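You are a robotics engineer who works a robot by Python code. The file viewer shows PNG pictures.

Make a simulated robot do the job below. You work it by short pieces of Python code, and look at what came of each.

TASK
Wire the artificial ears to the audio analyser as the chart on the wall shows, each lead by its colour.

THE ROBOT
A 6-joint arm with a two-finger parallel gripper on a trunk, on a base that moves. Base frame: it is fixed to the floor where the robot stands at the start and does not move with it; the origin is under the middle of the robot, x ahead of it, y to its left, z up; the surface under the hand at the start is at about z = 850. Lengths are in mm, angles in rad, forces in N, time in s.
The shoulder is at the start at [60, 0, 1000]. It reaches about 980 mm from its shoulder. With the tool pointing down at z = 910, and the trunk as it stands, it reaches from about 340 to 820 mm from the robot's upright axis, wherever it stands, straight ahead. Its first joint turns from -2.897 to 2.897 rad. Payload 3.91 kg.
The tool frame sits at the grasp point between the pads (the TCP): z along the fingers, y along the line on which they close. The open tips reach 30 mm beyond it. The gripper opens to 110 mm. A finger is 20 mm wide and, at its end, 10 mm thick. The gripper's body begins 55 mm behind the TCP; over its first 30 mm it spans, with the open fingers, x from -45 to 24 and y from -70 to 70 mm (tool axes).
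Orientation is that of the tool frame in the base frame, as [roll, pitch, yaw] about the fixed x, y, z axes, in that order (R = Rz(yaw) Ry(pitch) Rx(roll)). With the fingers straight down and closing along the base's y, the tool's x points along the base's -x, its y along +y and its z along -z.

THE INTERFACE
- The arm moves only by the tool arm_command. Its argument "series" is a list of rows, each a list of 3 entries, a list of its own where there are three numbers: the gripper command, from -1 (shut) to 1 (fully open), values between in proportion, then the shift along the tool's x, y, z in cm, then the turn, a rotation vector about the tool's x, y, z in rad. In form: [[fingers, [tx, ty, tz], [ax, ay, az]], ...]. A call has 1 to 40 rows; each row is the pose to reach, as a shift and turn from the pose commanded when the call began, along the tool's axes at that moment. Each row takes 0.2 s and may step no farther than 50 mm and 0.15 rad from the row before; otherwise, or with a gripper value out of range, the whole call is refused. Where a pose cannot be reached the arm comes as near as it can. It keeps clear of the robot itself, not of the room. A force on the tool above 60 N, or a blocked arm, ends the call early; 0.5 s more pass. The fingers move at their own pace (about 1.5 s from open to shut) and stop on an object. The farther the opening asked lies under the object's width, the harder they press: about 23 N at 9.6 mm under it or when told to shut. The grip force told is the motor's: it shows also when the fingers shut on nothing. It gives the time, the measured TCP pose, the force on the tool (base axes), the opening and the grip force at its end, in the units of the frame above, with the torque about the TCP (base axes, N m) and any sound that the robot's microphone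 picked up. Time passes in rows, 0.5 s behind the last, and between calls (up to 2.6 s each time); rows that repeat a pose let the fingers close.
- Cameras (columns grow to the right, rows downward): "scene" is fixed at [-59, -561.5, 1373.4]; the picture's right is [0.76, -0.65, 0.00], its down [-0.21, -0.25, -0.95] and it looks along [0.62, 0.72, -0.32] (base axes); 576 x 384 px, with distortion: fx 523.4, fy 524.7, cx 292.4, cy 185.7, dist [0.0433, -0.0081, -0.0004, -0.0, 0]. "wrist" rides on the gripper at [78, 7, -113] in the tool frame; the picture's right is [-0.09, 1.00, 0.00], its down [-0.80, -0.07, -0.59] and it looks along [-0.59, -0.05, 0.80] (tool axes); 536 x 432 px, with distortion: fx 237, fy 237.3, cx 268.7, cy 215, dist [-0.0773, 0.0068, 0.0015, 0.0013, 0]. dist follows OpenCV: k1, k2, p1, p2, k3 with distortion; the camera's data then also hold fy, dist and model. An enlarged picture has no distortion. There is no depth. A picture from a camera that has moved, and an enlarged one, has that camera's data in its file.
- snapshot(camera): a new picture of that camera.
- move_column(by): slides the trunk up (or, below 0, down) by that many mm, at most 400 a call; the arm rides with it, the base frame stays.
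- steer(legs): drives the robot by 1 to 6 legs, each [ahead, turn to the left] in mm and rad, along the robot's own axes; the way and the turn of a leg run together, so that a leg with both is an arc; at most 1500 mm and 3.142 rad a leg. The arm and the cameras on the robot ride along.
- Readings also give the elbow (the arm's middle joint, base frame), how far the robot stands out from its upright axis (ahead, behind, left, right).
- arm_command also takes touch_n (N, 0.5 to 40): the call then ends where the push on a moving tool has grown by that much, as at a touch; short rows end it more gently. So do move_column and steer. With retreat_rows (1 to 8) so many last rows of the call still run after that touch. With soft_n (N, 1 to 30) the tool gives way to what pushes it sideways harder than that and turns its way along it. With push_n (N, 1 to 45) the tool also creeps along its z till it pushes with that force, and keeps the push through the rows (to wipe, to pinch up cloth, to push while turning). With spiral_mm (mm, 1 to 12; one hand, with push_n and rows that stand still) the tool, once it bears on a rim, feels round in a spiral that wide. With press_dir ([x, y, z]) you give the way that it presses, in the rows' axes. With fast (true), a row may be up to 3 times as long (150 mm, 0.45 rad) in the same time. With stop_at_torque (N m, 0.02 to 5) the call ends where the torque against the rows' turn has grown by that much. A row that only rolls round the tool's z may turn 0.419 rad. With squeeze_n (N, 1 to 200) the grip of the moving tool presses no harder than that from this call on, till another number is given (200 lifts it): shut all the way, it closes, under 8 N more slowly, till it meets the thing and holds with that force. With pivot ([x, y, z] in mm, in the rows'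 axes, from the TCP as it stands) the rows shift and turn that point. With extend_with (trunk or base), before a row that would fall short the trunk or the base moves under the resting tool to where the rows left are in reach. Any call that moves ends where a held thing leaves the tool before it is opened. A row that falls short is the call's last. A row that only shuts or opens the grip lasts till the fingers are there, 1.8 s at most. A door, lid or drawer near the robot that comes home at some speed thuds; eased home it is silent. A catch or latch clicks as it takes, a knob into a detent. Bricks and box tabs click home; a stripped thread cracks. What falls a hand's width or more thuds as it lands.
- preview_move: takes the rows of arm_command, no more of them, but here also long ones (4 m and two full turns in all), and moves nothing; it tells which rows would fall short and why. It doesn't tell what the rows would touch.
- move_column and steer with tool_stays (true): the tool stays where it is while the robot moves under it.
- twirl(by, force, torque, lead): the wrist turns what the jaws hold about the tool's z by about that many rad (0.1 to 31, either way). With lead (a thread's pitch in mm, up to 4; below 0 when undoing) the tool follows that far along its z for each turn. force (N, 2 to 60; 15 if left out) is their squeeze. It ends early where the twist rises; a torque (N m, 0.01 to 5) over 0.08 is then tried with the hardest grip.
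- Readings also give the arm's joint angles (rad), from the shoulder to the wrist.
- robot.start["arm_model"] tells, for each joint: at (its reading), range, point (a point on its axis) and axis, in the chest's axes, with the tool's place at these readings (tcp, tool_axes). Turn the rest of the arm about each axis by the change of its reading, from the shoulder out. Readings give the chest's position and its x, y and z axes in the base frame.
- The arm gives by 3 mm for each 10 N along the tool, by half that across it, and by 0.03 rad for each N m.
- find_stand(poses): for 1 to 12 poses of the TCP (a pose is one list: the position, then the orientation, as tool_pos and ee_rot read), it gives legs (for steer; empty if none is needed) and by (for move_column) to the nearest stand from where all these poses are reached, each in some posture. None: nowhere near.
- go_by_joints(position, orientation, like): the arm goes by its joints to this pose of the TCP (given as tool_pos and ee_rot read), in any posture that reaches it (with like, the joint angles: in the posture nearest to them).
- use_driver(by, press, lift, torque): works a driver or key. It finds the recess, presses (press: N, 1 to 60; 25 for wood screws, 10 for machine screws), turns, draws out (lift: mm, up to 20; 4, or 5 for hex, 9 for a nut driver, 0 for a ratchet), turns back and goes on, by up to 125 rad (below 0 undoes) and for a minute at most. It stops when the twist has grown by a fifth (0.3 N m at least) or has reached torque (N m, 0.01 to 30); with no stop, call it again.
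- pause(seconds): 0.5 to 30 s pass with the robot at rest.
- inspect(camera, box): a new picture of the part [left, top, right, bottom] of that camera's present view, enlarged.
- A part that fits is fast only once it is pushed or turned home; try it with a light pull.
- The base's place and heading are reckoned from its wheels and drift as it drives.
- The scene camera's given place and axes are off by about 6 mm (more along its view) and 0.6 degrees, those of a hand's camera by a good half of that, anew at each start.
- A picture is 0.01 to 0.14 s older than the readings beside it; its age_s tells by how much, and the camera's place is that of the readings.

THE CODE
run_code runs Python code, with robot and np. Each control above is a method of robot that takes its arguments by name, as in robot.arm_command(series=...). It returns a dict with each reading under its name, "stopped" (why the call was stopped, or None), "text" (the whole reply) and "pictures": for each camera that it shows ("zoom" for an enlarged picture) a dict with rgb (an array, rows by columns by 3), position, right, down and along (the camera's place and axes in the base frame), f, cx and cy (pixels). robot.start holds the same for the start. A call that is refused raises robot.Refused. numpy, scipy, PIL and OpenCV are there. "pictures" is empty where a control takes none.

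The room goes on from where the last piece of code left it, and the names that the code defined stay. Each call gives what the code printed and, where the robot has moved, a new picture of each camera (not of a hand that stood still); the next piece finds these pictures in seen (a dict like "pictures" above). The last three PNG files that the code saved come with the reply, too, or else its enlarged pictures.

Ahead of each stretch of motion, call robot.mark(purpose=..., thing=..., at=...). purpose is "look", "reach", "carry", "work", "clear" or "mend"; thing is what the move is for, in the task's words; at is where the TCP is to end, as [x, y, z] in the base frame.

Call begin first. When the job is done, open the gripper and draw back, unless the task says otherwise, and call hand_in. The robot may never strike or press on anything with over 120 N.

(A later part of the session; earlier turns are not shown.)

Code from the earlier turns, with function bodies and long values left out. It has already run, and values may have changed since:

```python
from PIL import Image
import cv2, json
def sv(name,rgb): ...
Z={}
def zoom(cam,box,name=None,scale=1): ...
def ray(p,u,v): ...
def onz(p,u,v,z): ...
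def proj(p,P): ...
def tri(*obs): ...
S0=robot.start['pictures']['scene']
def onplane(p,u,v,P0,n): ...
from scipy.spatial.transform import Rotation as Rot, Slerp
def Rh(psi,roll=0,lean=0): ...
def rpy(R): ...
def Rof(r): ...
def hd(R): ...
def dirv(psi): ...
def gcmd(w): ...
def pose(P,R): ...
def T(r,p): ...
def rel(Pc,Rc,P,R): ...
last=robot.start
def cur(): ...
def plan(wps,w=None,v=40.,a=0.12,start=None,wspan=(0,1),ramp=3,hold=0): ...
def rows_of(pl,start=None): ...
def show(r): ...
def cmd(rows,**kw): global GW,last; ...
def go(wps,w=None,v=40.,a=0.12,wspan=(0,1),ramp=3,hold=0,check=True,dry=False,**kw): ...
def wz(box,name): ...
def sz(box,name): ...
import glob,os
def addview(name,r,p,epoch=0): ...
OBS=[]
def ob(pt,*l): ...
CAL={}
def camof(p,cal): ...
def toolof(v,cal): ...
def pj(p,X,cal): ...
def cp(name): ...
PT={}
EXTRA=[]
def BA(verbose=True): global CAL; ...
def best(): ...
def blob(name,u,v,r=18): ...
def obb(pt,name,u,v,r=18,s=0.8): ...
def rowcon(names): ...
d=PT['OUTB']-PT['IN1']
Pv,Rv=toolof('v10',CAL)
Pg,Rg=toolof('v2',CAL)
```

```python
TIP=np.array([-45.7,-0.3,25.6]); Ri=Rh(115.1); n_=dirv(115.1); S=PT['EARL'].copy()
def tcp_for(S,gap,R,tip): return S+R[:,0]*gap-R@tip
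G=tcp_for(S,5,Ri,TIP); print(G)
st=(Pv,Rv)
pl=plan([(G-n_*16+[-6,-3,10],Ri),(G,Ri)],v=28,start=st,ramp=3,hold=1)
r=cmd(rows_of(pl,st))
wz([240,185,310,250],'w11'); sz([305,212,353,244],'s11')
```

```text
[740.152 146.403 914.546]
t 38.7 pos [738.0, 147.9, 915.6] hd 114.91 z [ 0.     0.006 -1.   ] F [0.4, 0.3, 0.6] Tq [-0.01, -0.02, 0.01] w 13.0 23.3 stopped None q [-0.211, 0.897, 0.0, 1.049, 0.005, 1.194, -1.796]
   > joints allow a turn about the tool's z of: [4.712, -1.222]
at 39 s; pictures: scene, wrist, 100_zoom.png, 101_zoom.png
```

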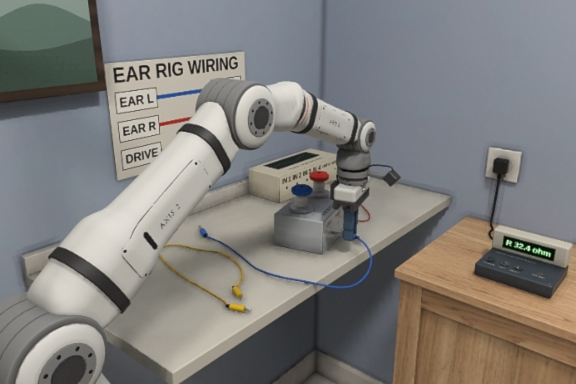

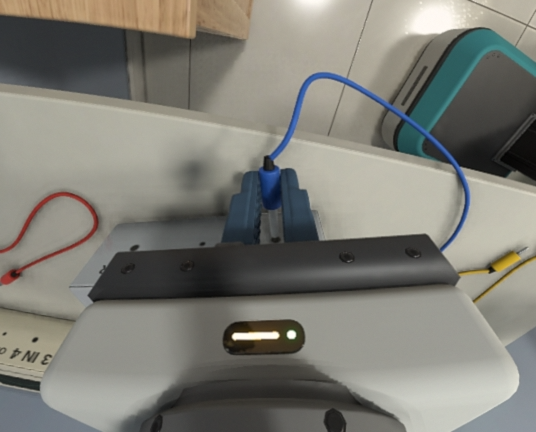

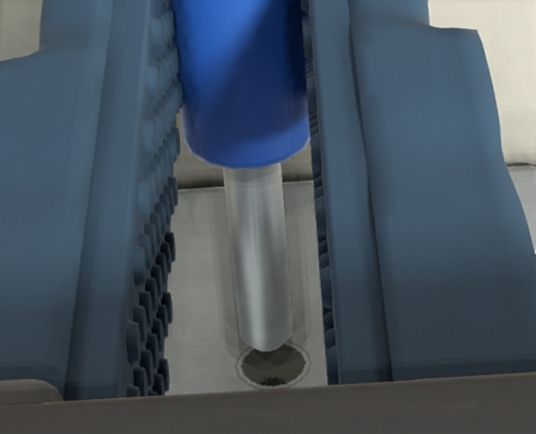

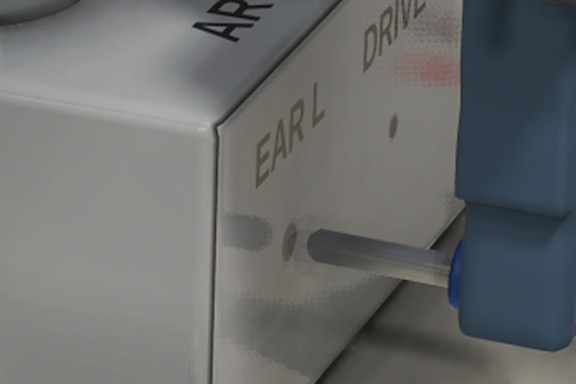

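```python
addview('v11',last,Z['w11']); Z['w11']['view']='v11'
def aim(wn,sn,view,sock,tip):
    Pv,Rv=toolof(view,CAL)
    Xs,e1=tri((cp(wn),*sock[0]),(cp(sn),*sock[1])); Xt,e2=tri((cp(wn),*tip[0]),(cp(sn),*tip[1]))
    print('sock',Xs,Rv.T@(Xs-Pv),e1,'tip',Rv.T@(Xt-Pv),e2,'diff tool',Rv.T@(Xs-Xt)); return Rv.T@(Xs-Xt)
d=aim('w11','s11','v11',[(273,365),(291,242)],[(267,346),(310,244)])
Pv,Rv=toolof('v11',CAL); print(Pv,hd(Rv),Rv[:,2], Rv.T@(PT['EARL']-Pv))
print(pj(Z['w11'],Pv+np.array([TIP,TIP+[-4,0,0],TIP+[30,0,0]])@Rv.T,CAL),pj(Z['s11'],Pv+np.array([TIP,TIP+[-4,0,0],TIP+[30,0,0]])@Rv.T,CAL))
```

```text
sock [717.786 191.091 889.895] [-48.749   0.219  25.553] [0.2, 0.2] tip [-45.268  -0.261  25.347] [0.4, 0.4] diff tool [-3.48   0.48   0.205]
[738.517 146.829 915.205] 114.92883716124636 [ 0.001  0.006 -1.   ] [-49.493  -1.373  26.51 ]
[[266.887 344.194]
 [269.201 369.239]
 [247.472 134.01 ]] [[305.925 242.912]
 [285.854 239.148]
 [458.112 271.456]]
at 39 s; pictures: none, as the robot has not moved
```

```python
robot.mark(purpose="work",thing="blue plug into EAR L",at=(cur()[0]+n_*34).tolist())
Ppre=cur()[0]
xs=[1.5,4,8,13,18,23,27,30,32,33.5,34.5]
r=cmd([[-1,[-x/10,0.045,0.02],[0,0,0]] for x in xs],touch_n=7)
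print('moved',Rv.T@(cur()[0]-Ppre))
wz([225,145,315,245],'w12'); sz([300,212,348,244],'s12')
```

```text
t 40.9 pos [728.7, 168.5, 915.4] hd 114.74 z [ 0.001 -0.002 -1.   ] F [0.2, 0.7, -0.8] Tq [-0.03, -0.03, 0.01] w 13.0 23.2 stopped stopped in row 8: the force on the tool changed by as much as was asked; the commanded pose now lies on the row's line, as far along as the tool got q [-0.246, 0.878, 0.0, 1.082, -0.002, 1.178, -1.754]
   > joints allow a turn about the tool's z of: [4.712, -1.222]
   > stopped in row 8: the force on the tool changed by as much as was asked; the commanded pose now lies on the row's line, as far along as the tool got
moved [-22.599  -0.248   0.313]
at 41 s; pictures: scene, wrist, 104_zoom.png, 105_zoom.png
```

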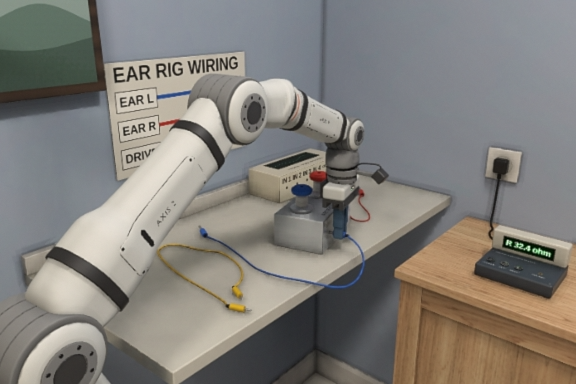

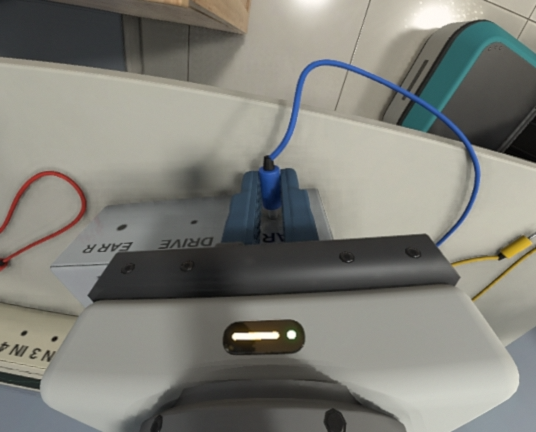

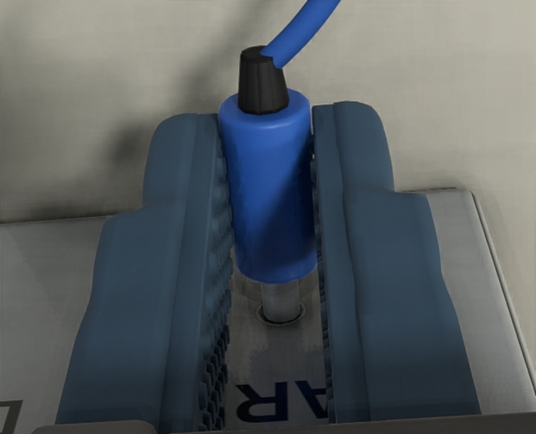

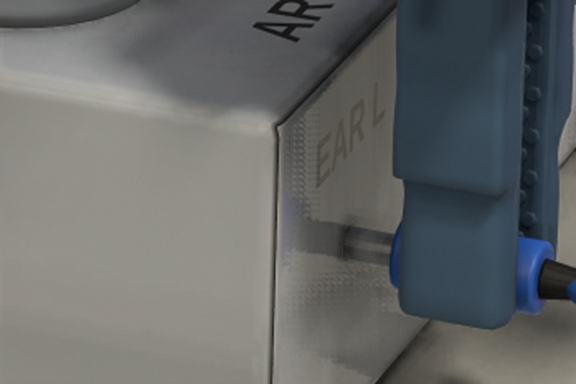

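```python
xs=[2,4,6,8,9.5,11,12,13,13.5]
r=cmd([[-1,[-x/10,0,0],[0,0,0]] for x in xs],touch_n=20)
print('moved',Rv.T@(cur()[0]-Ppre))
wz([225,145,315,245],'w13'); sz([300,212,348,244],'s13')
```

```text
t 42.9 pos [725.8, 177.0, 915.8] hd 114.80 z [ 0.008 -0.006 -1.   ] F [3.7, -8.1, 0.1] Tq [-0.19, -0.12, -0.01] w 13.0 23.2 stopped None q [-0.264, 0.873, 0.0, 1.094, -0.01, 1.169, -1.737]
   > joints allow a turn about the tool's z of: [4.712, -1.222]
moved [-31.532  -1.202  -0.039]
at 43 s; pictures: scene, wrist, 108_zoom.png, 109_zoom.png
```

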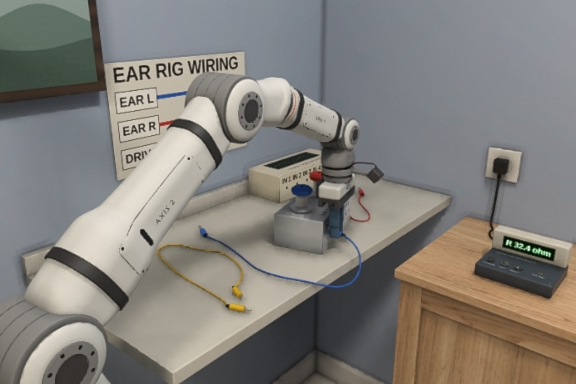

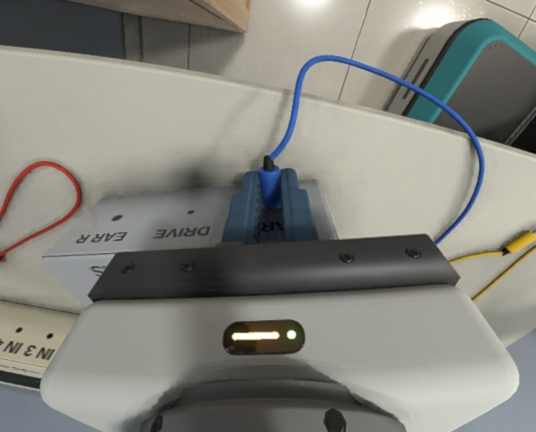

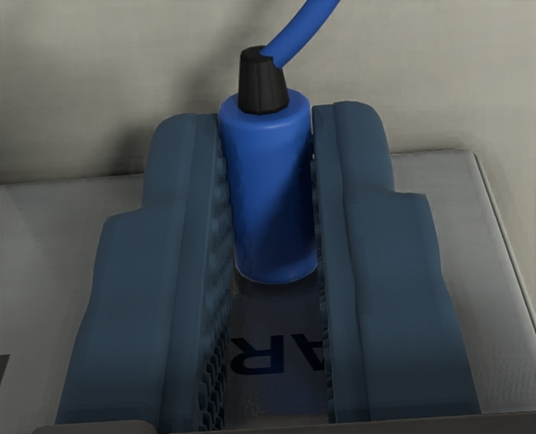

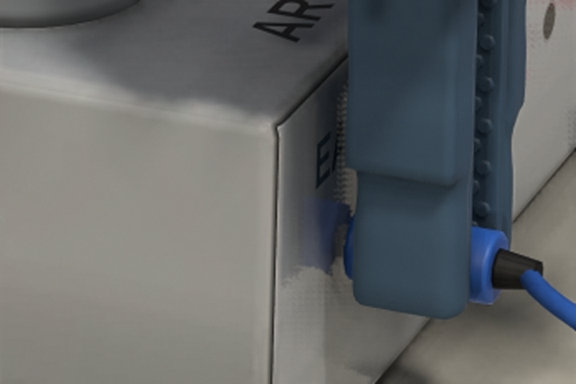

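```python
xs=[1.5,3,4,5,6]
r=cmd([[-1,[-x/10,0,0],[0,0,0]] for x in xs],touch_n=11)
print('moved',Rv.T@(cur()[0]-Ppre))
wz([225,145,315,245],'w14'); sz([300,212,348,244],'s14')
```

```text
t 44.2 pos [723.8, 177.3, 915.1] hd 114.63 z [ 0.01  -0.011 -1.   ] F [9.2, -17.1, -0.2] Tq [-0.33, -0.16, 0.01] w 13.0 22.7 stopped None q [-0.269, 0.869, 0.0, 1.101, -0.017, 1.166, -1.726]
   > joints allow a turn about the tool's z of: [4.712, -1.222]
   > heard: snap
moved [-32.643   0.487   0.661]
at 44 s; pictures: scene, wrist, 112_zoom.png, 113_zoom.png
```

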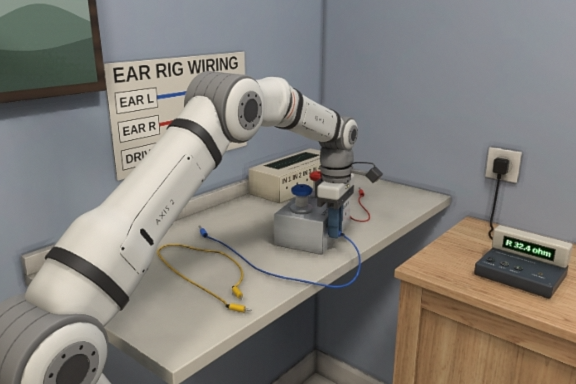

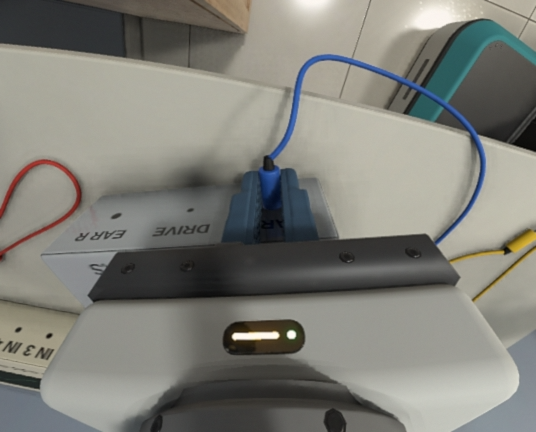

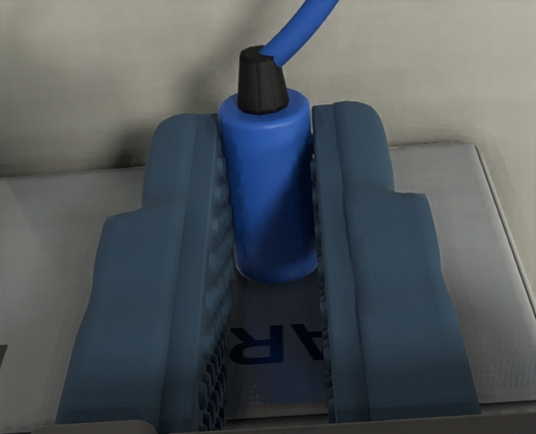

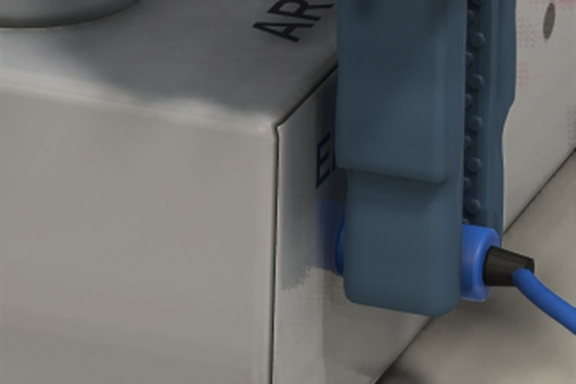

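```python
robot.mark(purpose="work",thing="blue plug in EAR L, light pull to check",at=cur()[0].tolist())
r=cmd([[-1,[x/10,0,0],[0,0,0]] for x in (4,8,10.3,10.3,10.3)])
print('moved',Rv.T@(cur()[0]-Ppre), 'F along',np.array(r['wrist_force'])@n_)
sz([300,212,348,244],'s15')
```

```text
t 45.3 pos [723.7, 178.0, 915.3] hd 114.97 z [-0.004  0.006 -1.   ] F [-2.2, 3.9, -0.8] Tq [0.04, 0.08, 0.05] w 13.0 23.4 stopped None q [-0.258, 0.88, 0.0, 1.084, 0.007, 1.183, -1.751]
   > mean force: [-1.85, 3.67, -0.36]
   > joints allow a turn about the tool's z of: [4.712, -1.222]
moved [-33.321   0.282   0.465] F along 4.464957046183303
at 45 s; pictures: scene, wrist, 116_zoom.png
```

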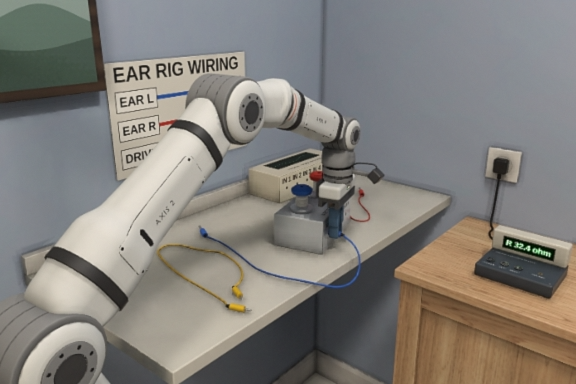

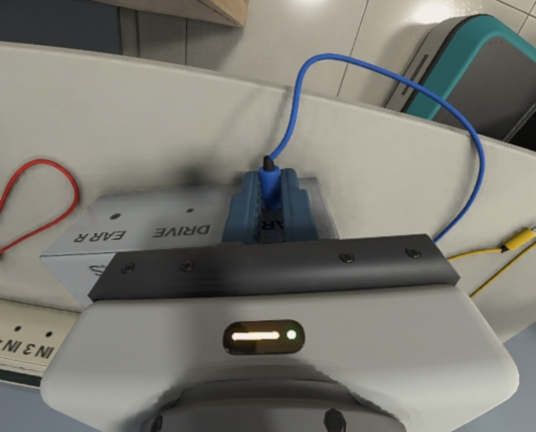

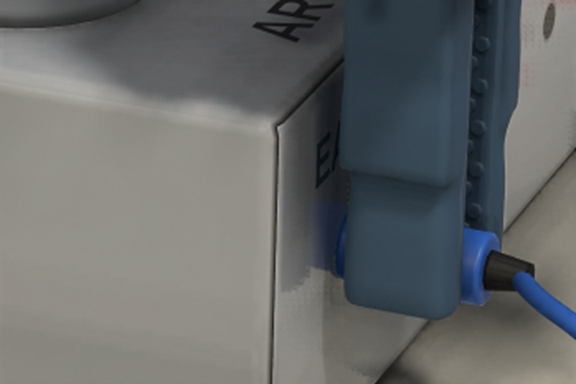

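```python
robot.mark(purpose="clear",thing="blue plug in EAR L",at=[680,130,1090])
r=cmd([[gcmd(30),[-0.15,0,0],[0,0,0]]]*3)
P,R=cur()
r=go([(P+[1,-3,45],Rh(115)),([660,110,1100],Rh(95))],w=34,v=36)
wz([336,0,536,216],'w16')['view']='v16'; wz([0,0,300,200],'w16c')['view']='v16'; addview('v16',last,Z['w16']); sz([300,205,372,253],'s16')
```

```text
t 46.1 pos [724.7, 178.2, 914.8] hd 115.03 z [ 0.001 -0.001 -1.   ] F [0.7, -0.8, -0.2] Tq [-0.02, -0.04, -0.02] w 29.8 0.0 stopped None q [-0.262, 0.873, 0.0, 1.093, 0.0, 1.175, -1.745]
   > mean force: [0.5, 0.1, -0.34]
   > joints allow a turn about the tool's z of: [4.712, -1.222]
t 48.8 pos [659.3, 108.0, 1102.0] hd 95.09 z [-0.004  0.011 -1.   ] F [-0.5, -0.6, -0.4] Tq [0.0, 0.01, -0.02] w 34.0 0.1 stopped None q [-0.176, 0.541, 0.0, 1.178, 0.009, 1.424, -1.485]
   > joints allow a turn about the tool's z of: [4.363, -1.396]
at 49 s; pictures: scene, wrist, 121_zoom.png, 122_zoom.png, 123_zoom.png
```

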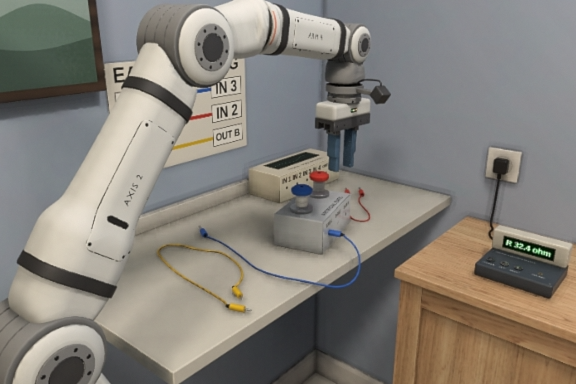

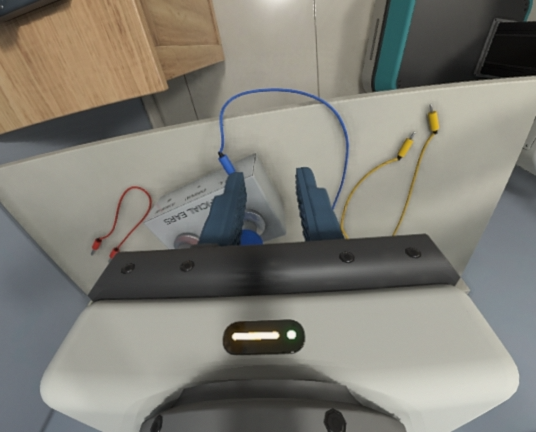

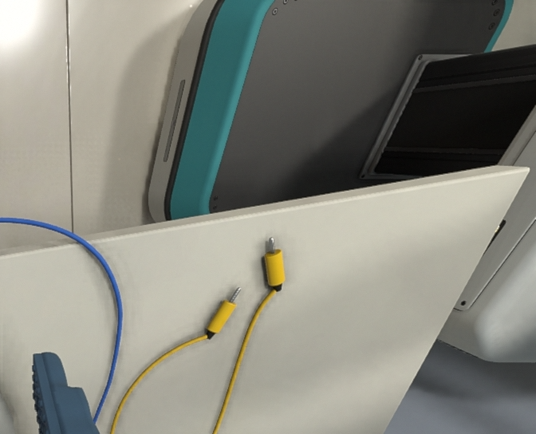

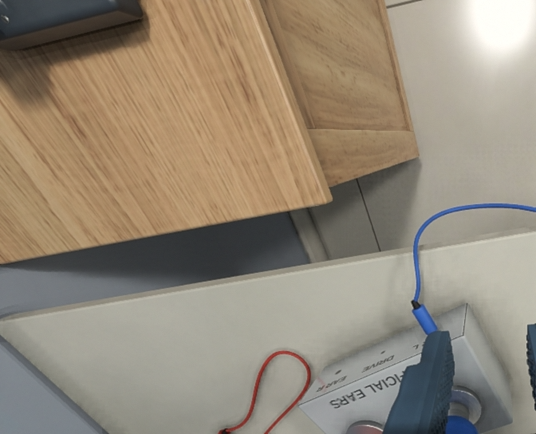

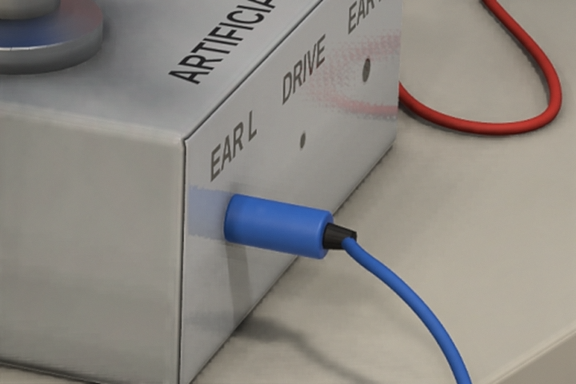

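```python
sz([380,210,476,384],'s16c'); sz([0,284,150,384],'s16r'); wz([450,0,536,200],'w16r')['view']='v16'
a=np.radians(9.0); ex=np.array([np.cos(a),np.sin(a),0]); ey=np.array([-np.sin(a),np.cos(a),0])
def uv(P): return np.array([P@ex,P@ey,P[2]]).round(0)
Wc=cp('w16c'); Wr=cp('w16')
Sc=dict(S0,cam='scene'); o,Rm=camof(Sc,CAL); Sc.update(position=o,right=Rm[:,0],down=Rm[:,1],along=Rm[:,2])
X,e=tri((Wc,331,201),(Sc,395,270)); print('cab top corner',X,uv(X),e)
print('cab floor corner',uv(onz(Wc,417,158,0)),uv(onz(Wc,386,0,0)),'top edge',uv(onz(Wc,257,0,X[2])))
print('bench',uv(onz(Wr,529,168,850)),uv(onz(Wr,0,262,850)),uv(onz(Wc,0,322,850)),uv(onz(Wr,385,433,850)))
for z in (200,250,300): print(z,'base',onz(Wr,150,200,z*0.5),onz(Wr,212,200,z),'col',onz(Wr,362,177,z),onz(Wr,418,54,z))
X,e=tri((Wc,490,206),(Sc,350,283)); print('blue loop',X,uv(X),e)
print(last['stands out'],last['trunk travel left (down, up)'],last['robot x, y, heading'])
```

```text
cab top corner [826.557  85.574 799.727] [830. -45. 800.] [1.4, 1.4]
cab floor corner [867. -49.   0.] [ 855. -360.    0.] top edge [ 828. -188.  800.]
bench [248.   7. 850.] [661.  12. 850.] [1230.   10.  850.] [243. 267. 850.]
200 base [262.734 148.961 100.   ] [159.751 137.692 200.   ] col [-150.836   93.35   200.   ] [-144.443 -100.491  200.   ]
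250 base [271.666 146.267 125.   ] [184.443 132.326 250.   ] col [-110.853   90.168  250.   ] [-104.775  -94.13   250.   ]
300 base [280.597 143.572 150.   ] [209.135 126.96  300.   ] col [-70.869  86.985 300.   ] [-65.106 -87.769 300.   ]
blue loop [662.072  81.106 830.603] [667. -23. 831.] [6.2, 6.2]
[718.0, 260.0, 263.0, 263.0] [-425.0, 185.0] [-1.8, -2.5, -0.002]
at 49 s; pictures: 125_zoom.png, 126_zoom.png, 127_zoom.png
```

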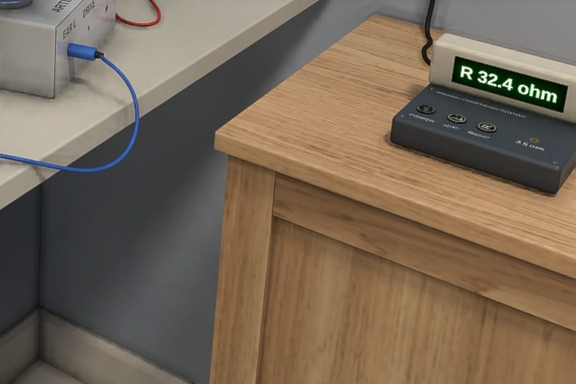

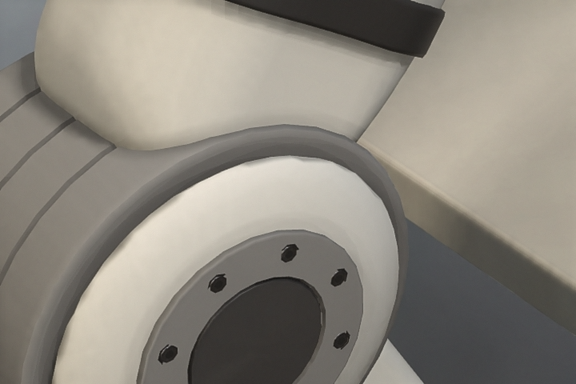

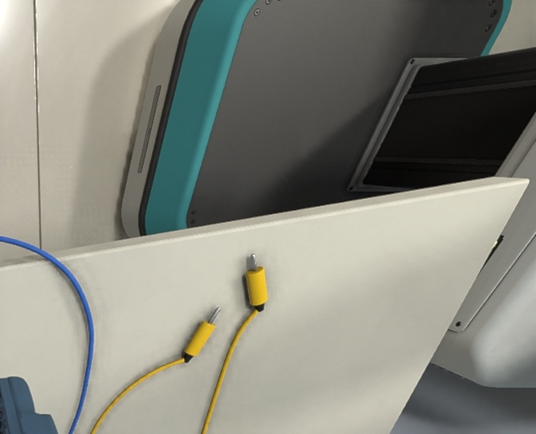

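```python
robot.mark(purpose="reach",thing="red lead's plug",at=[1008,404,882])
# hand where it will stand over the red plugs after the drive
Ps=540*ex-185*ey; tgt=np.array([1000,385,1085.]); loc=np.array([(tgt-Ps)@ex,(tgt-Ps)@ey,1085]); print(Ps,loc)
r=go([(loc,Rh(41))],w=34,v=40)
th=np.radians(69); Rr=185/(1-np.cos(th)); legs=[[0,-np.radians(60)],[Rr*th,th],[540-Rr*np.sin(th),0]]; print(legs)
r=robot.steer(legs=[[float(a_),float(b_)] for a_,b_ in legs]); last=r; show(r); print(r['robot x, y, heading'],r['stands out'])
```

```text
[562.292 -98.248   0.   ] [ 507.916  408.826 1085.   ]
t 51.7 pos [508.3, 410.5, 1080.8] hd 40.89 z [ 0.002 -0.003 -1.   ] F [0.1, 0.3, 0.0] Tq [0.0, -0.01, 0.02] w 34.0 0.0 stopped None q [-0.742, 0.539, 0.0, 1.234, -0.003, 1.367, 0.031]
   > joints allow a turn about the tool's z of: [2.967, -2.967]
[[0, np.float64(-1.0471975511965976)], [np.float64(347.2259199944776), np.float64(1.2042771838760873)], [np.float64(270.8233296955977), 0]]
t 56.5 pos [587.6, 294.3, 1080.0] hd 27.77 z [ 0.    -0.001 -1.   ] F [-0.9, 0.7, -0.7] Tq [0.01, 0.01, -0.01] w 34.0 0.0 stopped stopped in leg 1: the robot was blocked (the scanner: something stands in the base's way); the commanded pose is now the measured one q [-0.742, 0.539, 0.0, 1.234, -0.002, 1.368, 0.03]
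   > stops so far: 1
   > stopped in leg 1: the robot was blocked (the scanner: something stands in the base's way); the commanded pose is now the measured one
[3.4, 5.1, -0.228] [563.0, 260.0, 469.0, 263.0]
at 57 s; pictures: scene, wrist
```

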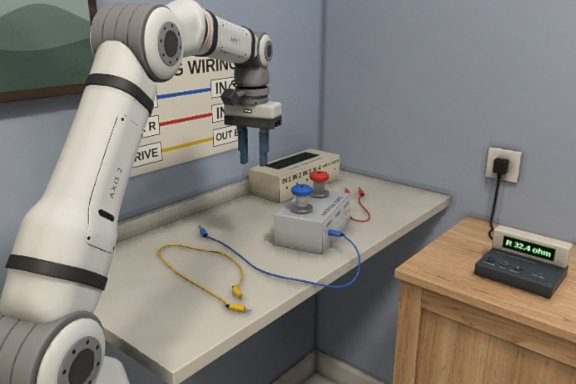

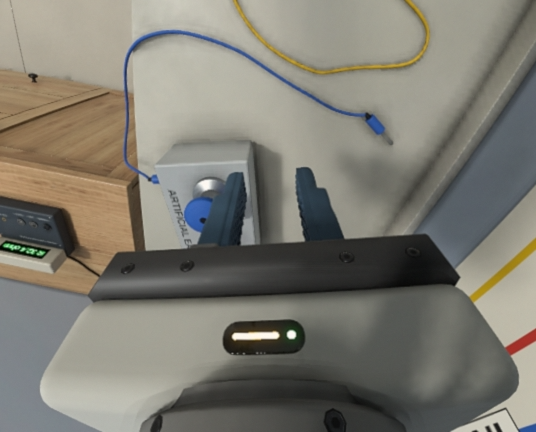

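```python
fs=sorted(os.listdir('pics')); print([f for f in fs if 'wrist' in f])
print(last['text'])
im=Image.open('pics/'+[f for f in fs if 'wrist' in f][0]); print(im.info)
```

```text
['000_wrist.json', '000_wrist.png', '001_wrist.json', '001_wrist.png', '030_wrist.json', '030_wrist.png', '035_wrist.json', '035_wrist.png', '038_wrist.json', '038_wrist.png', '048_wrist.json', '048_wrist.png', '052_wrist.json', '052_wrist.png', '056_wrist.json', '056_wrist.png', '057_wrist.json', '057_wrist.png', '063_wrist.json', '063_wrist.png', '069_wrist.json', '069_wrist.png', '076_wrist.json', '076_wrist.png', '080_wrist.json', '080_wrist.png', '084_wrist.json', '084_wrist.png', '089_wrist.json', '089_wrist.png', '095_wrist.json', '095_wrist.png', '102_wrist.json', '102_wrist.png', '106_wrist.json', '106_wrist.png', '110_wrist.json', '110_wrist.png', '114_wrist.json', '114_wrist.png', '117_wrist.json', '117_wrist.png', '124_wrist.json', '124_wrist.png', '131_wrist.json', '131_wrist.png']
time: 56.5
tool_pos: [587.6, 294.3, 1080.0]
ee_rot: [-3.141, 0.0, -2.657]
wrist_force: [-0.9, 0.7, -0.7]
wrist_torque: [0.01, 0.01, -0.01]
grip_width: 34.0
finger_force: 0.0
joint angles: [-0.742, 0.539, 0.0, 1.234, -0.002, 1.368, 0.03]
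elbow: [265.8, 110.9, 1325.7]
trunk travel left (down, up): [-425.0, 185.0]
robot x, y, heading: [3.4, 5.1, -0.228]
stands out: [563.0, 260.0, 469.0, 263.0]
chest position: [-0.6, 9.1, 1000.2]
chest axes: [[0.9742, -0.2255, -0.0001], [0.2255, 0.9742, -0.0001], [0.0001, 0.0, 1.0]]
stops so far: 1
stopped in leg 1: the robot was blocked (the scanner: something stands in the base's way); the commanded pose is now the measured one
Traceback (most recent call last):
  File "code40", line 4, in <module>
    im=Image.open('pics/'+[f for f in fs if 'wrist' in f][0]); print(im.info)
PIL.UnidentifiedImageError: cannot identify image file 'pics/000_wrist.json'
at 57 s; pictures: none, as the robot has not moved
```

```python
def big(n,box,s,out):
    im=Image.open('pics/%s.png'%n).convert('RGB').crop(box); im=im.resize((im.width*s,im.height*s),Image.BICUBIC); im.save(out)
big('095_wrist',(300,0,536,330),3,'a.png'); big('000_wrist',(0,0,536,260),2,'b.png'); big('124_wrist',(300,0,536,330),3,'c.png')
print(open('pics/095_wrist.json').read())
```

```text
{"position": [706.6, 9.3, 1103.3], "right": [-0.941, -0.3383, 0.0017], "down": [-0.2712, 0.7573, 0.594], "along": [-0.2023, 0.5585, -0.8044], "f": 237.0, "cx": 268.7, "cy": 215.0, "fy": 237.3, "dist": [-0.0773, 0.0068, 0.0015, 0.0013, 0], "model": "radial", "age_s": 0.02}
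at 57 s; pictures: a.png, b.png, c.png
```

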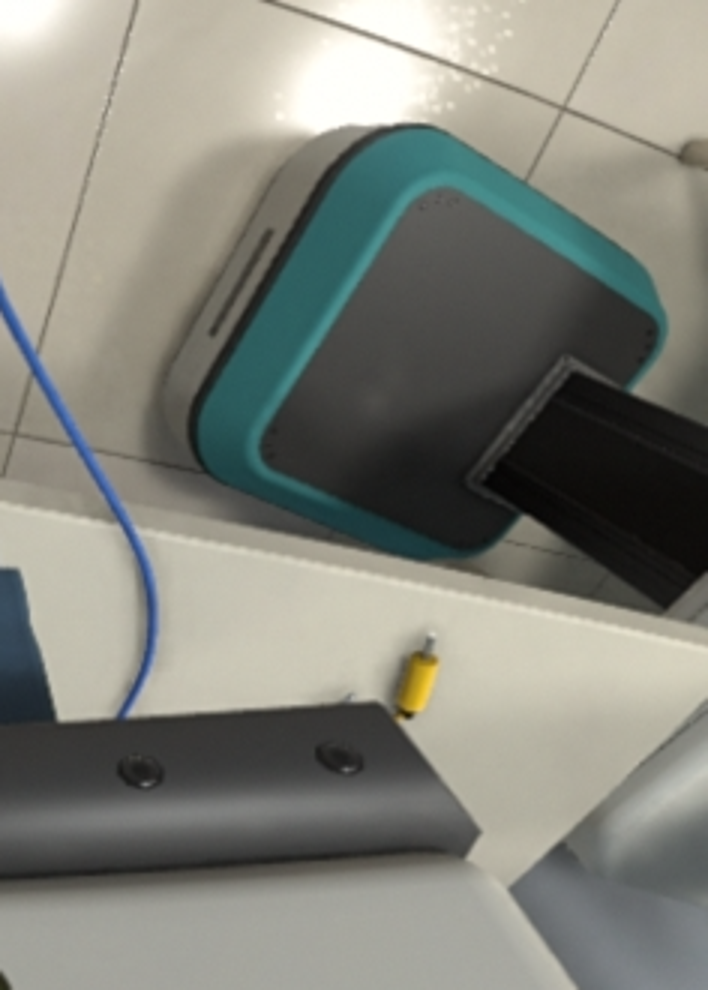

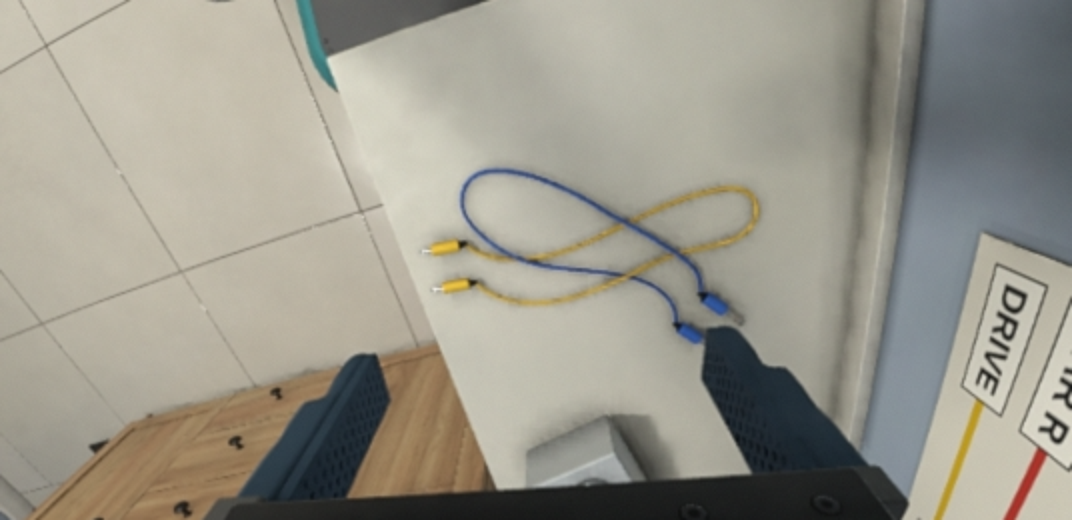

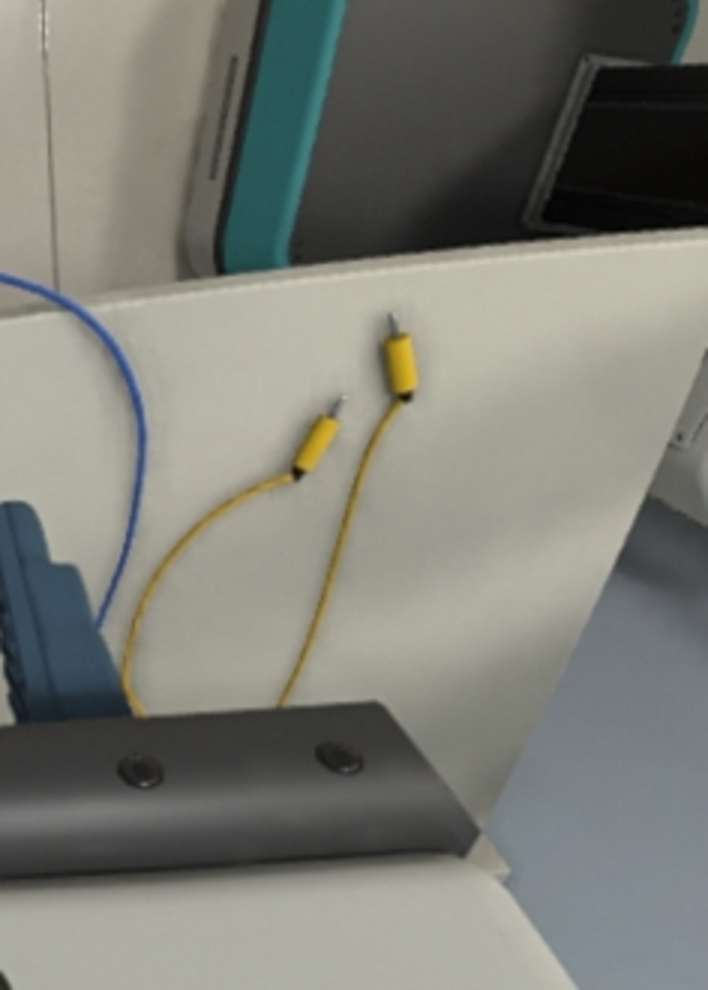

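```python
def load(n):
    p=json.load(open('pics/%s.json'%n)); p['rgb']=np.array(Image.open('pics/%s.png'%n).convert('RGB')); return p
p=load('095_wrist')
for z in (0,50,300,600): print(z,'obj',onz(p,529,51,z),'shadow',onz(p,533,118,z),'rear',onz(p,503,190,z),'rearR corner',onz(p,521,107,z))
def topview(p,z,xr,yr,s=0.5):
    xs=np.arange(xr[0],xr[1],1/s); ys=np.arange(yr[1],yr[0],-1/s); X,Y=np.meshgrid(xs,ys); P=np.stack([X.ravel(),Y.ravel(),np.full(X.size,z)],1)
    q=proj(p,P).reshape(X.shape+(2,)).astype(np.float32); c=(P-np.array(p['position'])); dep=c@np.array(p['along']); bad=(dep<0.35*np.linalg.norm(c,axis=1)).reshape(X.shape); q[bad]=-10
    im=cv2.remap(np.ascontiguousarray(p['rgb']).astype(np.uint8),q[...,0],q[...,1],cv2.INTER_CUBIC)
    return im
im=topview(p,0,(-900,900),(-900,700),0.45); cv2.circle(im,(405,315),4,(255,0,0),-1); cv2.circle(im,(405,315),int(320*.45),(255,0,0),1); sv('a.png',im)
```

```text
0 obj [-310.298 -406.849    0.   ] shadow [-581.998 -214.807    0.   ] rear [-784.987  146.416    0.   ] rearR corner [-474.273 -224.055    0.   ]
50 obj [-264.214 -387.99    50.   ] shadow [-523.6  -204.65   50.  ] rear [-717.39   140.202   50.   ] rearR corner [-420.758 -213.48    50.   ]
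300 obj [ -33.792 -293.694  300.   ] shadow [-231.613 -153.869  300.   ] rear [-379.407  109.132  300.   ] rearR corner [-153.18  -160.603  300.   ]
600 obj [ 242.714 -180.538  600.   ] shadow [118.771 -92.932 600.   ] rear [ 26.173  71.849 600.   ] rearR corner [167.913 -97.151 600.   ]
at 57 s; pictures: a.png
```

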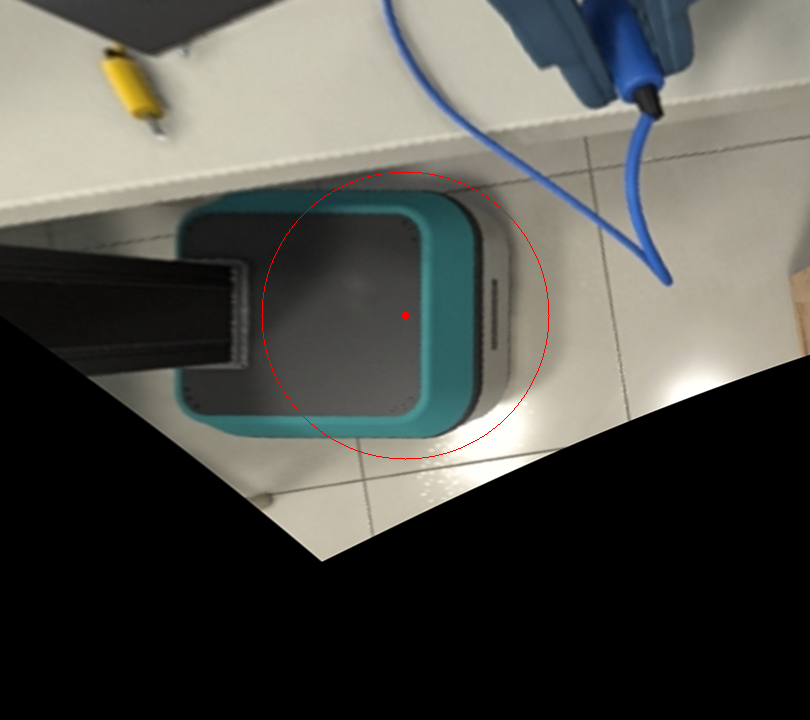

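```python
for n,o in (('000_wrist','a.png'),('124_wrist','b.png'),('117_wrist','c.png')):
    p=load(n); im=topview(p,0,(-700,1100),(-1100,500),0.45); cv2.circle(im,(315,225),4,(255,0,0),-1); cv2.circle(im,(315,225),int(320*.45),(255,0,0),1); sv(o,im)
print(onz(load('000_wrist'),110,0,0))
```

```text
[  14.566 -470.018    0.   ]
at 57 s; pictures: a.png, b.png, c.png
```

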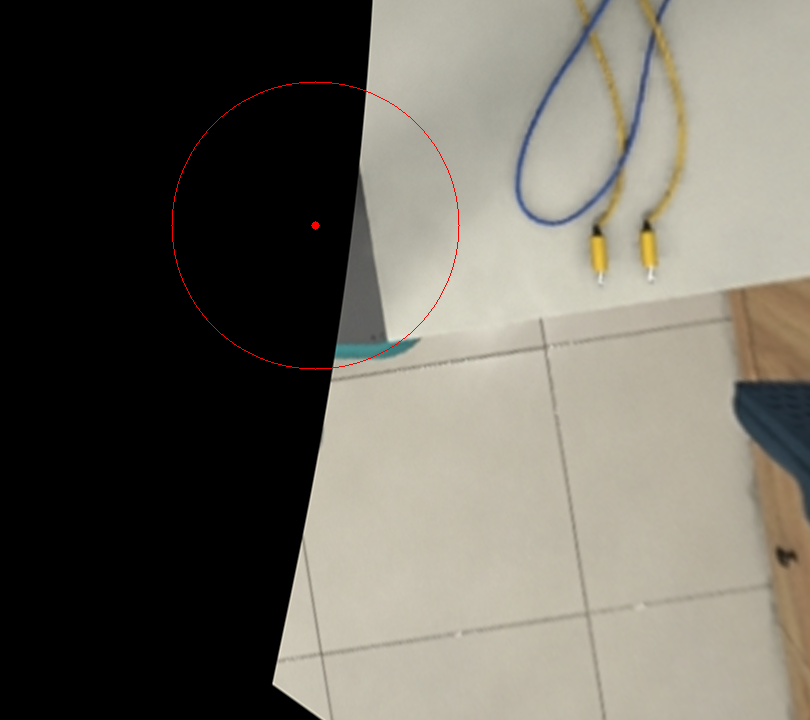

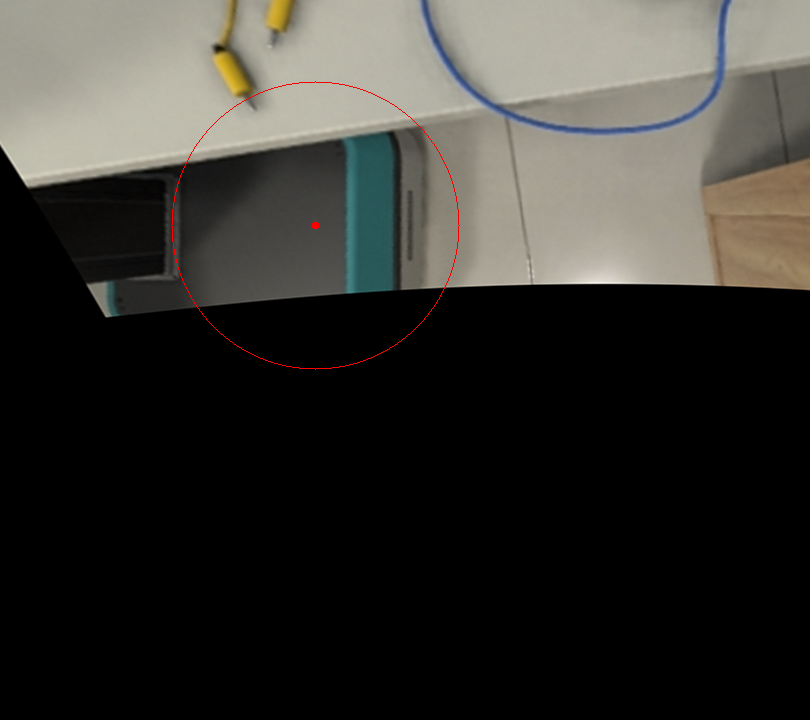

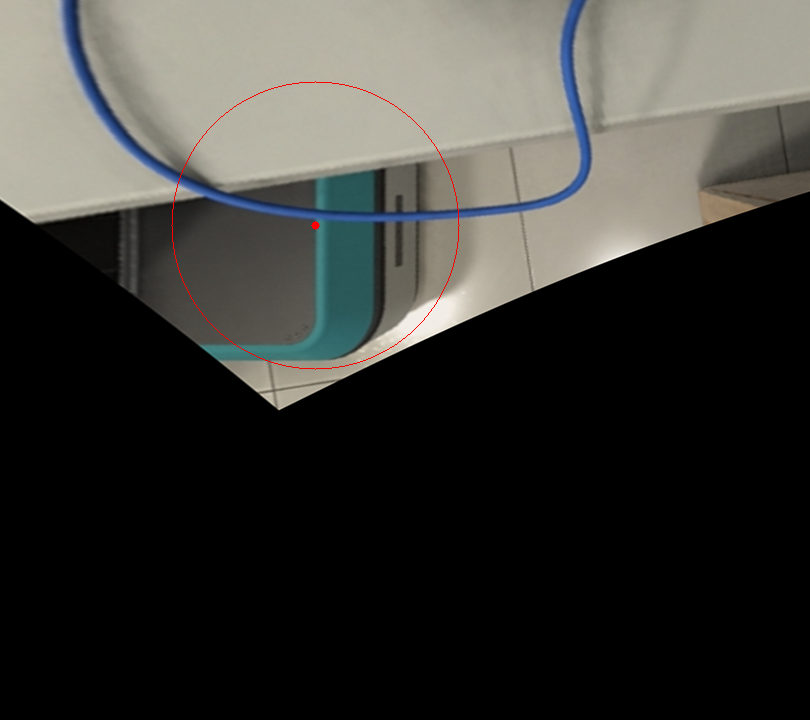

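```python
Wr=cp('w16r')
for px in [(457,328),(470,384),(500,387),(535,387),(497,240),(350,190),(410,58)]:
    print(px,[onplane(Wr,*px,[x,0,0],[1,0,0]).round(0).tolist() for x in (60,-60,-150)])
def simlegs(legs,x,y,h):
    out=[]
    for a_,t_ in legs:
        for k in range(50):
            h+=t_/100; x+=a_/50*np.cos(h); y+=a_/50*np.sin(h); h+=t_/100; out.append((x,y,h))
    return np.array(out)
x0,y0,h0=2,6,-0.228
t1=np.radians(45); legs=[[170*t1,-t1]]; o=simlegs(legs,x0,y0,h0)[-1]; u1,v1,_=uv(np.array([o[0],o[1],0])); t2=np.radians(9)-o[2]; R2=(190+v1)/(1-np.cos(t2)); legs+=[[R2*t2,t2],[540-u1-R2*np.sin(t2),0]]
o=simlegs(legs,x0,y0,h0); print(legs,R2,uv(np.array([*o[-1,:2],0])))
def loc(o,p): return np.stack([o[:,0]+p[0]*np.cos(o[:,2])-p[1]*np.sin(o[:,2]),o[:,1]+p[0]*np.sin(o[:,2])+p[1]*np.cos(o[:,2])],1)@np.array([ex[:2],ey[:2]]).T
for n,p in [('axis',(0,0)),('j1',(60,0)),('carr FL',(0,130)),('carr RL',(-220,130))]:
    q=loc(o,p); d=np.hypot(np.maximum(245-q[:,0],0),np.maximum(8-q[:,1],0)); print(n,'clear of bench',d.min().round())
print('rear right u',loc(o,(-260,-263))[[0,5,10,25,49],0],'rear left v',loc(o,(-260,263))[[0,5,10,25,49],1],'front u max',loc(o,(260,-263))[:,0].max(),loc(o,(260,263))[:,0].max())
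```

```text
(457, 328) [[60.0, 198.0, 721.0], [-60.0, 231.0, 623.0], [-150.0, 257.0, 549.0]]
(470, 384) [[60.0, 245.0, 773.0], [-60.0, 288.0, 684.0], [-150.0, 321.0, 618.0]]
(500, 387) [[60.0, 236.0, 799.0], [-60.0, 277.0, 716.0], [-150.0, 308.0, 653.0]]
(535, 387) [[60.0, 223.0, 824.0], [-60.0, 262.0, 745.0], [-150.0, 291.0, 687.0]]
(497, 240) [[60.0, 108.0, 699.0], [-60.0, 124.0, 596.0], [-150.0, 136.0, 519.0]]
(350, 190) [[60.0, 78.0, 465.0], [-60.0, 87.0, 315.0], [-150.0, 95.0, 202.0]]
(410, 58) [[60.0, -67.0, 458.0], [-60.0, -86.0, 307.0], [-150.0, -101.0, 194.0]]
[[np.float64(133.5176877775662), np.float64(-0.7853981633974483)], [np.float64(199.46260241407083), np.float64(1.1704777960769355)], [np.float64(287.06197651869957), 0]] 170.41126545296734 [ 540. -190.    0.]
axis clear of bench 175.0
j1 clear of bench 165.0
carr FL clear of bench 45.0
carr RL clear of bench 68.0
rear right u [-336.623 -334.533 -330.756 -309.588 -247.915] rear left v [348.186 352.173 353.052 337.082 256.25 ] front u max 799.6201943702633 799.6201943702621
at 57 s; pictures: none, as the robot has not moved
```

```python
big('095_wrist',(456,170,536,330),5,'a.png'); big('124_wrist',(476,80,536,200),6,'b.png')
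im=np.concatenate([np.array(Image.open('a.png'))[:720],np.array(Image.open('b.png'))[:720]],1); sv('c.png',im); os.remove('a.png'); os.remove('b.png')
p=sz([40,310,151,384],'s17'); sv('d.png',p['rgb'])
p1=load('095_wrist');p2=load('124_wrist')
for px in [(488,282),(495,290),(535,300),(535,236),(522,203)]:
    print(px,[onplane(p1,*px,[x,0,0],[1,0,0]).round(0).tolist() for x in (150,60,-60,-150,-400)])
```

```text
(488, 282) [[150.0, 215.0, 819.0], [60.0, 248.0, 774.0], [-60.0, 292.0, 712.0], [-150.0, 325.0, 666.0], [-400.0, 418.0, 539.0]]
(495, 290) [[150.0, 214.0, 840.0], [60.0, 247.0, 797.0], [-60.0, 291.0, 741.0], [-150.0, 325.0, 698.0], [-400.0, 417.0, 580.0]]
(535, 300) [[150.0, 171.0, 893.0], [60.0, 197.0, 859.0], [-60.0, 232.0, 814.0], [-150.0, 258.0, 780.0], [-400.0, 331.0, 685.0]]
(535, 236) [[150.0, 92.0, 807.0], [60.0, 106.0, 760.0], [-60.0, 124.0, 696.0], [-150.0, 137.0, 648.0], [-400.0, 174.0, 515.0]]
(522, 203) [[150.0, 60.0, 743.0], [60.0, 68.0, 684.0], [-60.0, 79.0, 606.0], [-150.0, 87.0, 548.0], [-400.0, 110.0, 386.0]]
at 57 s; pictures: c.png, d.png
```

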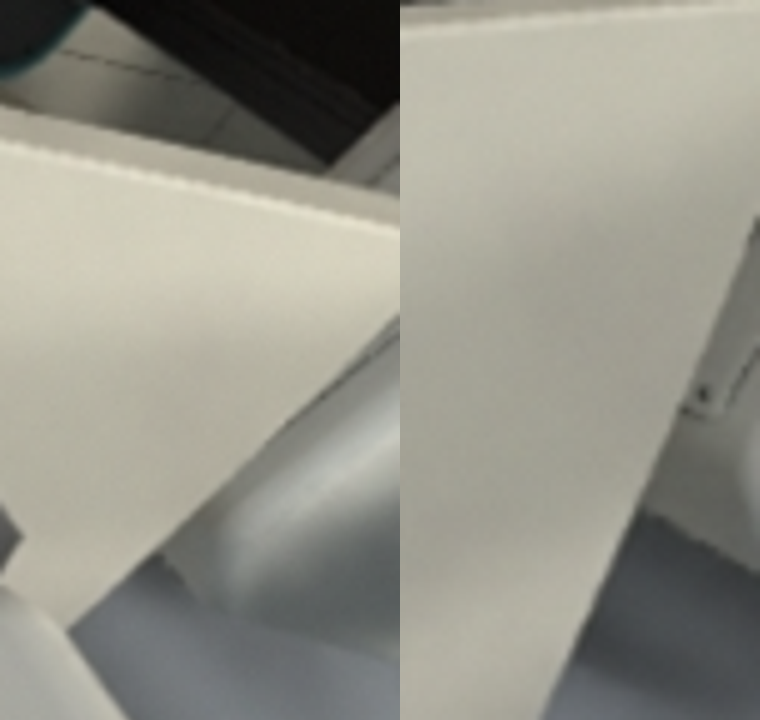

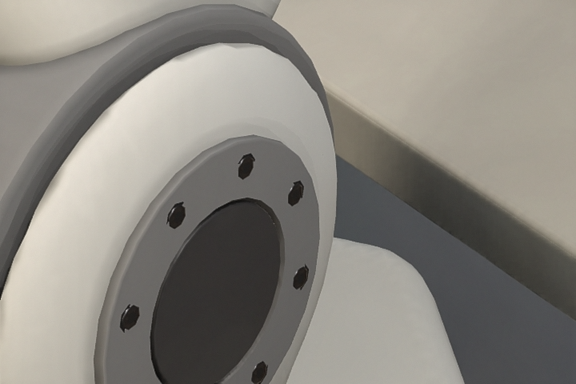

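```python
Q=Rot.from_euler('z',-0.228).as_matrix(); c0=np.array([1,7,0])
for px in [(340,238),(385,248),(420,280),(464,383)]:
    print(px,[(Q.T@(onz(cp('s17'),*px,z)-c0)).round(0).tolist() for z in (700,760,800,840,880)])
Wr=cp('w16r')
for px in [(440,340),(457,328),(470,384),(485,387),(535,387)]:
    print(px,[onz(Wr,*px,z).round(0).tolist() for z in (700,760,800,840,880)])
```

```text
(340, 238) [[165.0, 393.0, 700.0], [156.0, 308.0, 760.0], [151.0, 251.0, 800.0], [145.0, 194.0, 840.0], [140.0, 138.0, 880.0]]
(385, 248) [[179.0, 379.0, 700.0], [169.0, 295.0, 760.0], [163.0, 239.0, 800.0], [157.0, 183.0, 840.0], [150.0, 127.0, 880.0]]
(420, 280) [[187.0, 353.0, 700.0], [177.0, 271.0, 760.0], [170.0, 217.0, 800.0], [163.0, 162.0, 840.0], [156.0, 108.0, 880.0]]
(464, 383) [[189.0, 287.0, 700.0], [179.0, 211.0, 760.0], [172.0, 161.0, 800.0], [165.0, 110.0, 840.0], [158.0, 59.0, 880.0]]
(440, 340) [[44.0, 220.0, 700.0], [116.0, 198.0, 760.0], [164.0, 183.0, 800.0], [212.0, 168.0, 840.0], [260.0, 153.0, 880.0]]
(457, 328) [[34.0, 205.0, 700.0], [107.0, 185.0, 760.0], [156.0, 171.0, 800.0], [204.0, 157.0, 840.0], [253.0, 143.0, 880.0]]
(470, 384) [[-39.0, 281.0, 700.0], [43.0, 251.0, 760.0], [97.0, 232.0, 800.0], [151.0, 212.0, 840.0], [206.0, 193.0, 880.0]]
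(485, 387) [[-62.0, 285.0, 700.0], [22.0, 255.0, 760.0], [78.0, 235.0, 800.0], [134.0, 215.0, 840.0], [190.0, 196.0, 880.0]]
(535, 387) [[-130.0, 285.0, 700.0], [-38.0, 255.0, 760.0], [24.0, 235.0, 800.0], [85.0, 215.0, 840.0], [146.0, 195.0, 880.0]]
at 57 s; pictures: none, as the robot has not moved
```

```python
robot.mark(purpose="reach",thing="red lead's plug (drive to the bench's front)",at=[1000,385,1080])
r=robot.move_column(by=-65,tool_stays=True); last=r; show(r); print(r['chest position'],r['robot x, y, heading'])
t1=np.radians(45); legs=[[170*t1,-t1]]; o=simlegs(legs,x0,y0,h0)[-1]; u1,v1,_=uv(np.array([o[0],o[1],0])); t2=np.radians(9)-o[2]; R2=(178+v1)/(1-np.cos(t2)); legs+=[[R2*t2,t2],[535-u1-R2*np.sin(t2),0]]
if r['stopped'] is None:
    r=robot.steer(legs=[[float(a_),float(b_)] for a_,b_ in legs]); last=r; show(r); print(r['robot x, y, heading'],r['stands out'],r['chest position'])
```

```text
t 58.1 pos [587.6, 294.2, 1080.1] hd 27.77 z [ 0.002  0.    -1.   ] F [-0.3, 0.5, 0.9] Tq [0.0, 0.02, -0.03] w 34.0 0.0 stopped None q [-0.742, 0.536, 0.0, 1.07, -0.002, 1.534, 0.03]
   > stops so far: 1
[-1.5, 8.1, 937.0] [3.3, 5.1, -0.228]
t 61.6 pos [752.3, -240.2, 1080.1] hd -14.64 z [-0.002 -0.003 -1.   ] F [-0.4, -0.2, -0.2] Tq [0.0, -0.03, -0.01] w 34.0 0.0 stopped stopped in leg 1: the robot was blocked (no touch is felt); the commanded pose is now the measured one q [-0.737, 0.536, 0.0, 1.077, -0.002, 1.529, 0.024]
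   > the trunk leant on something, up to 37 N
   > stops so far: 2
   > stopped in leg 1: the robot was blocked (no touch is felt); the commanded pose is now the measured one
[127.5, -51.1, -0.968] [566.0, 260.0, 466.0, 263.0] [127.6, -51.3, 937.1]
at 62 s; pictures: scene, wrist
```

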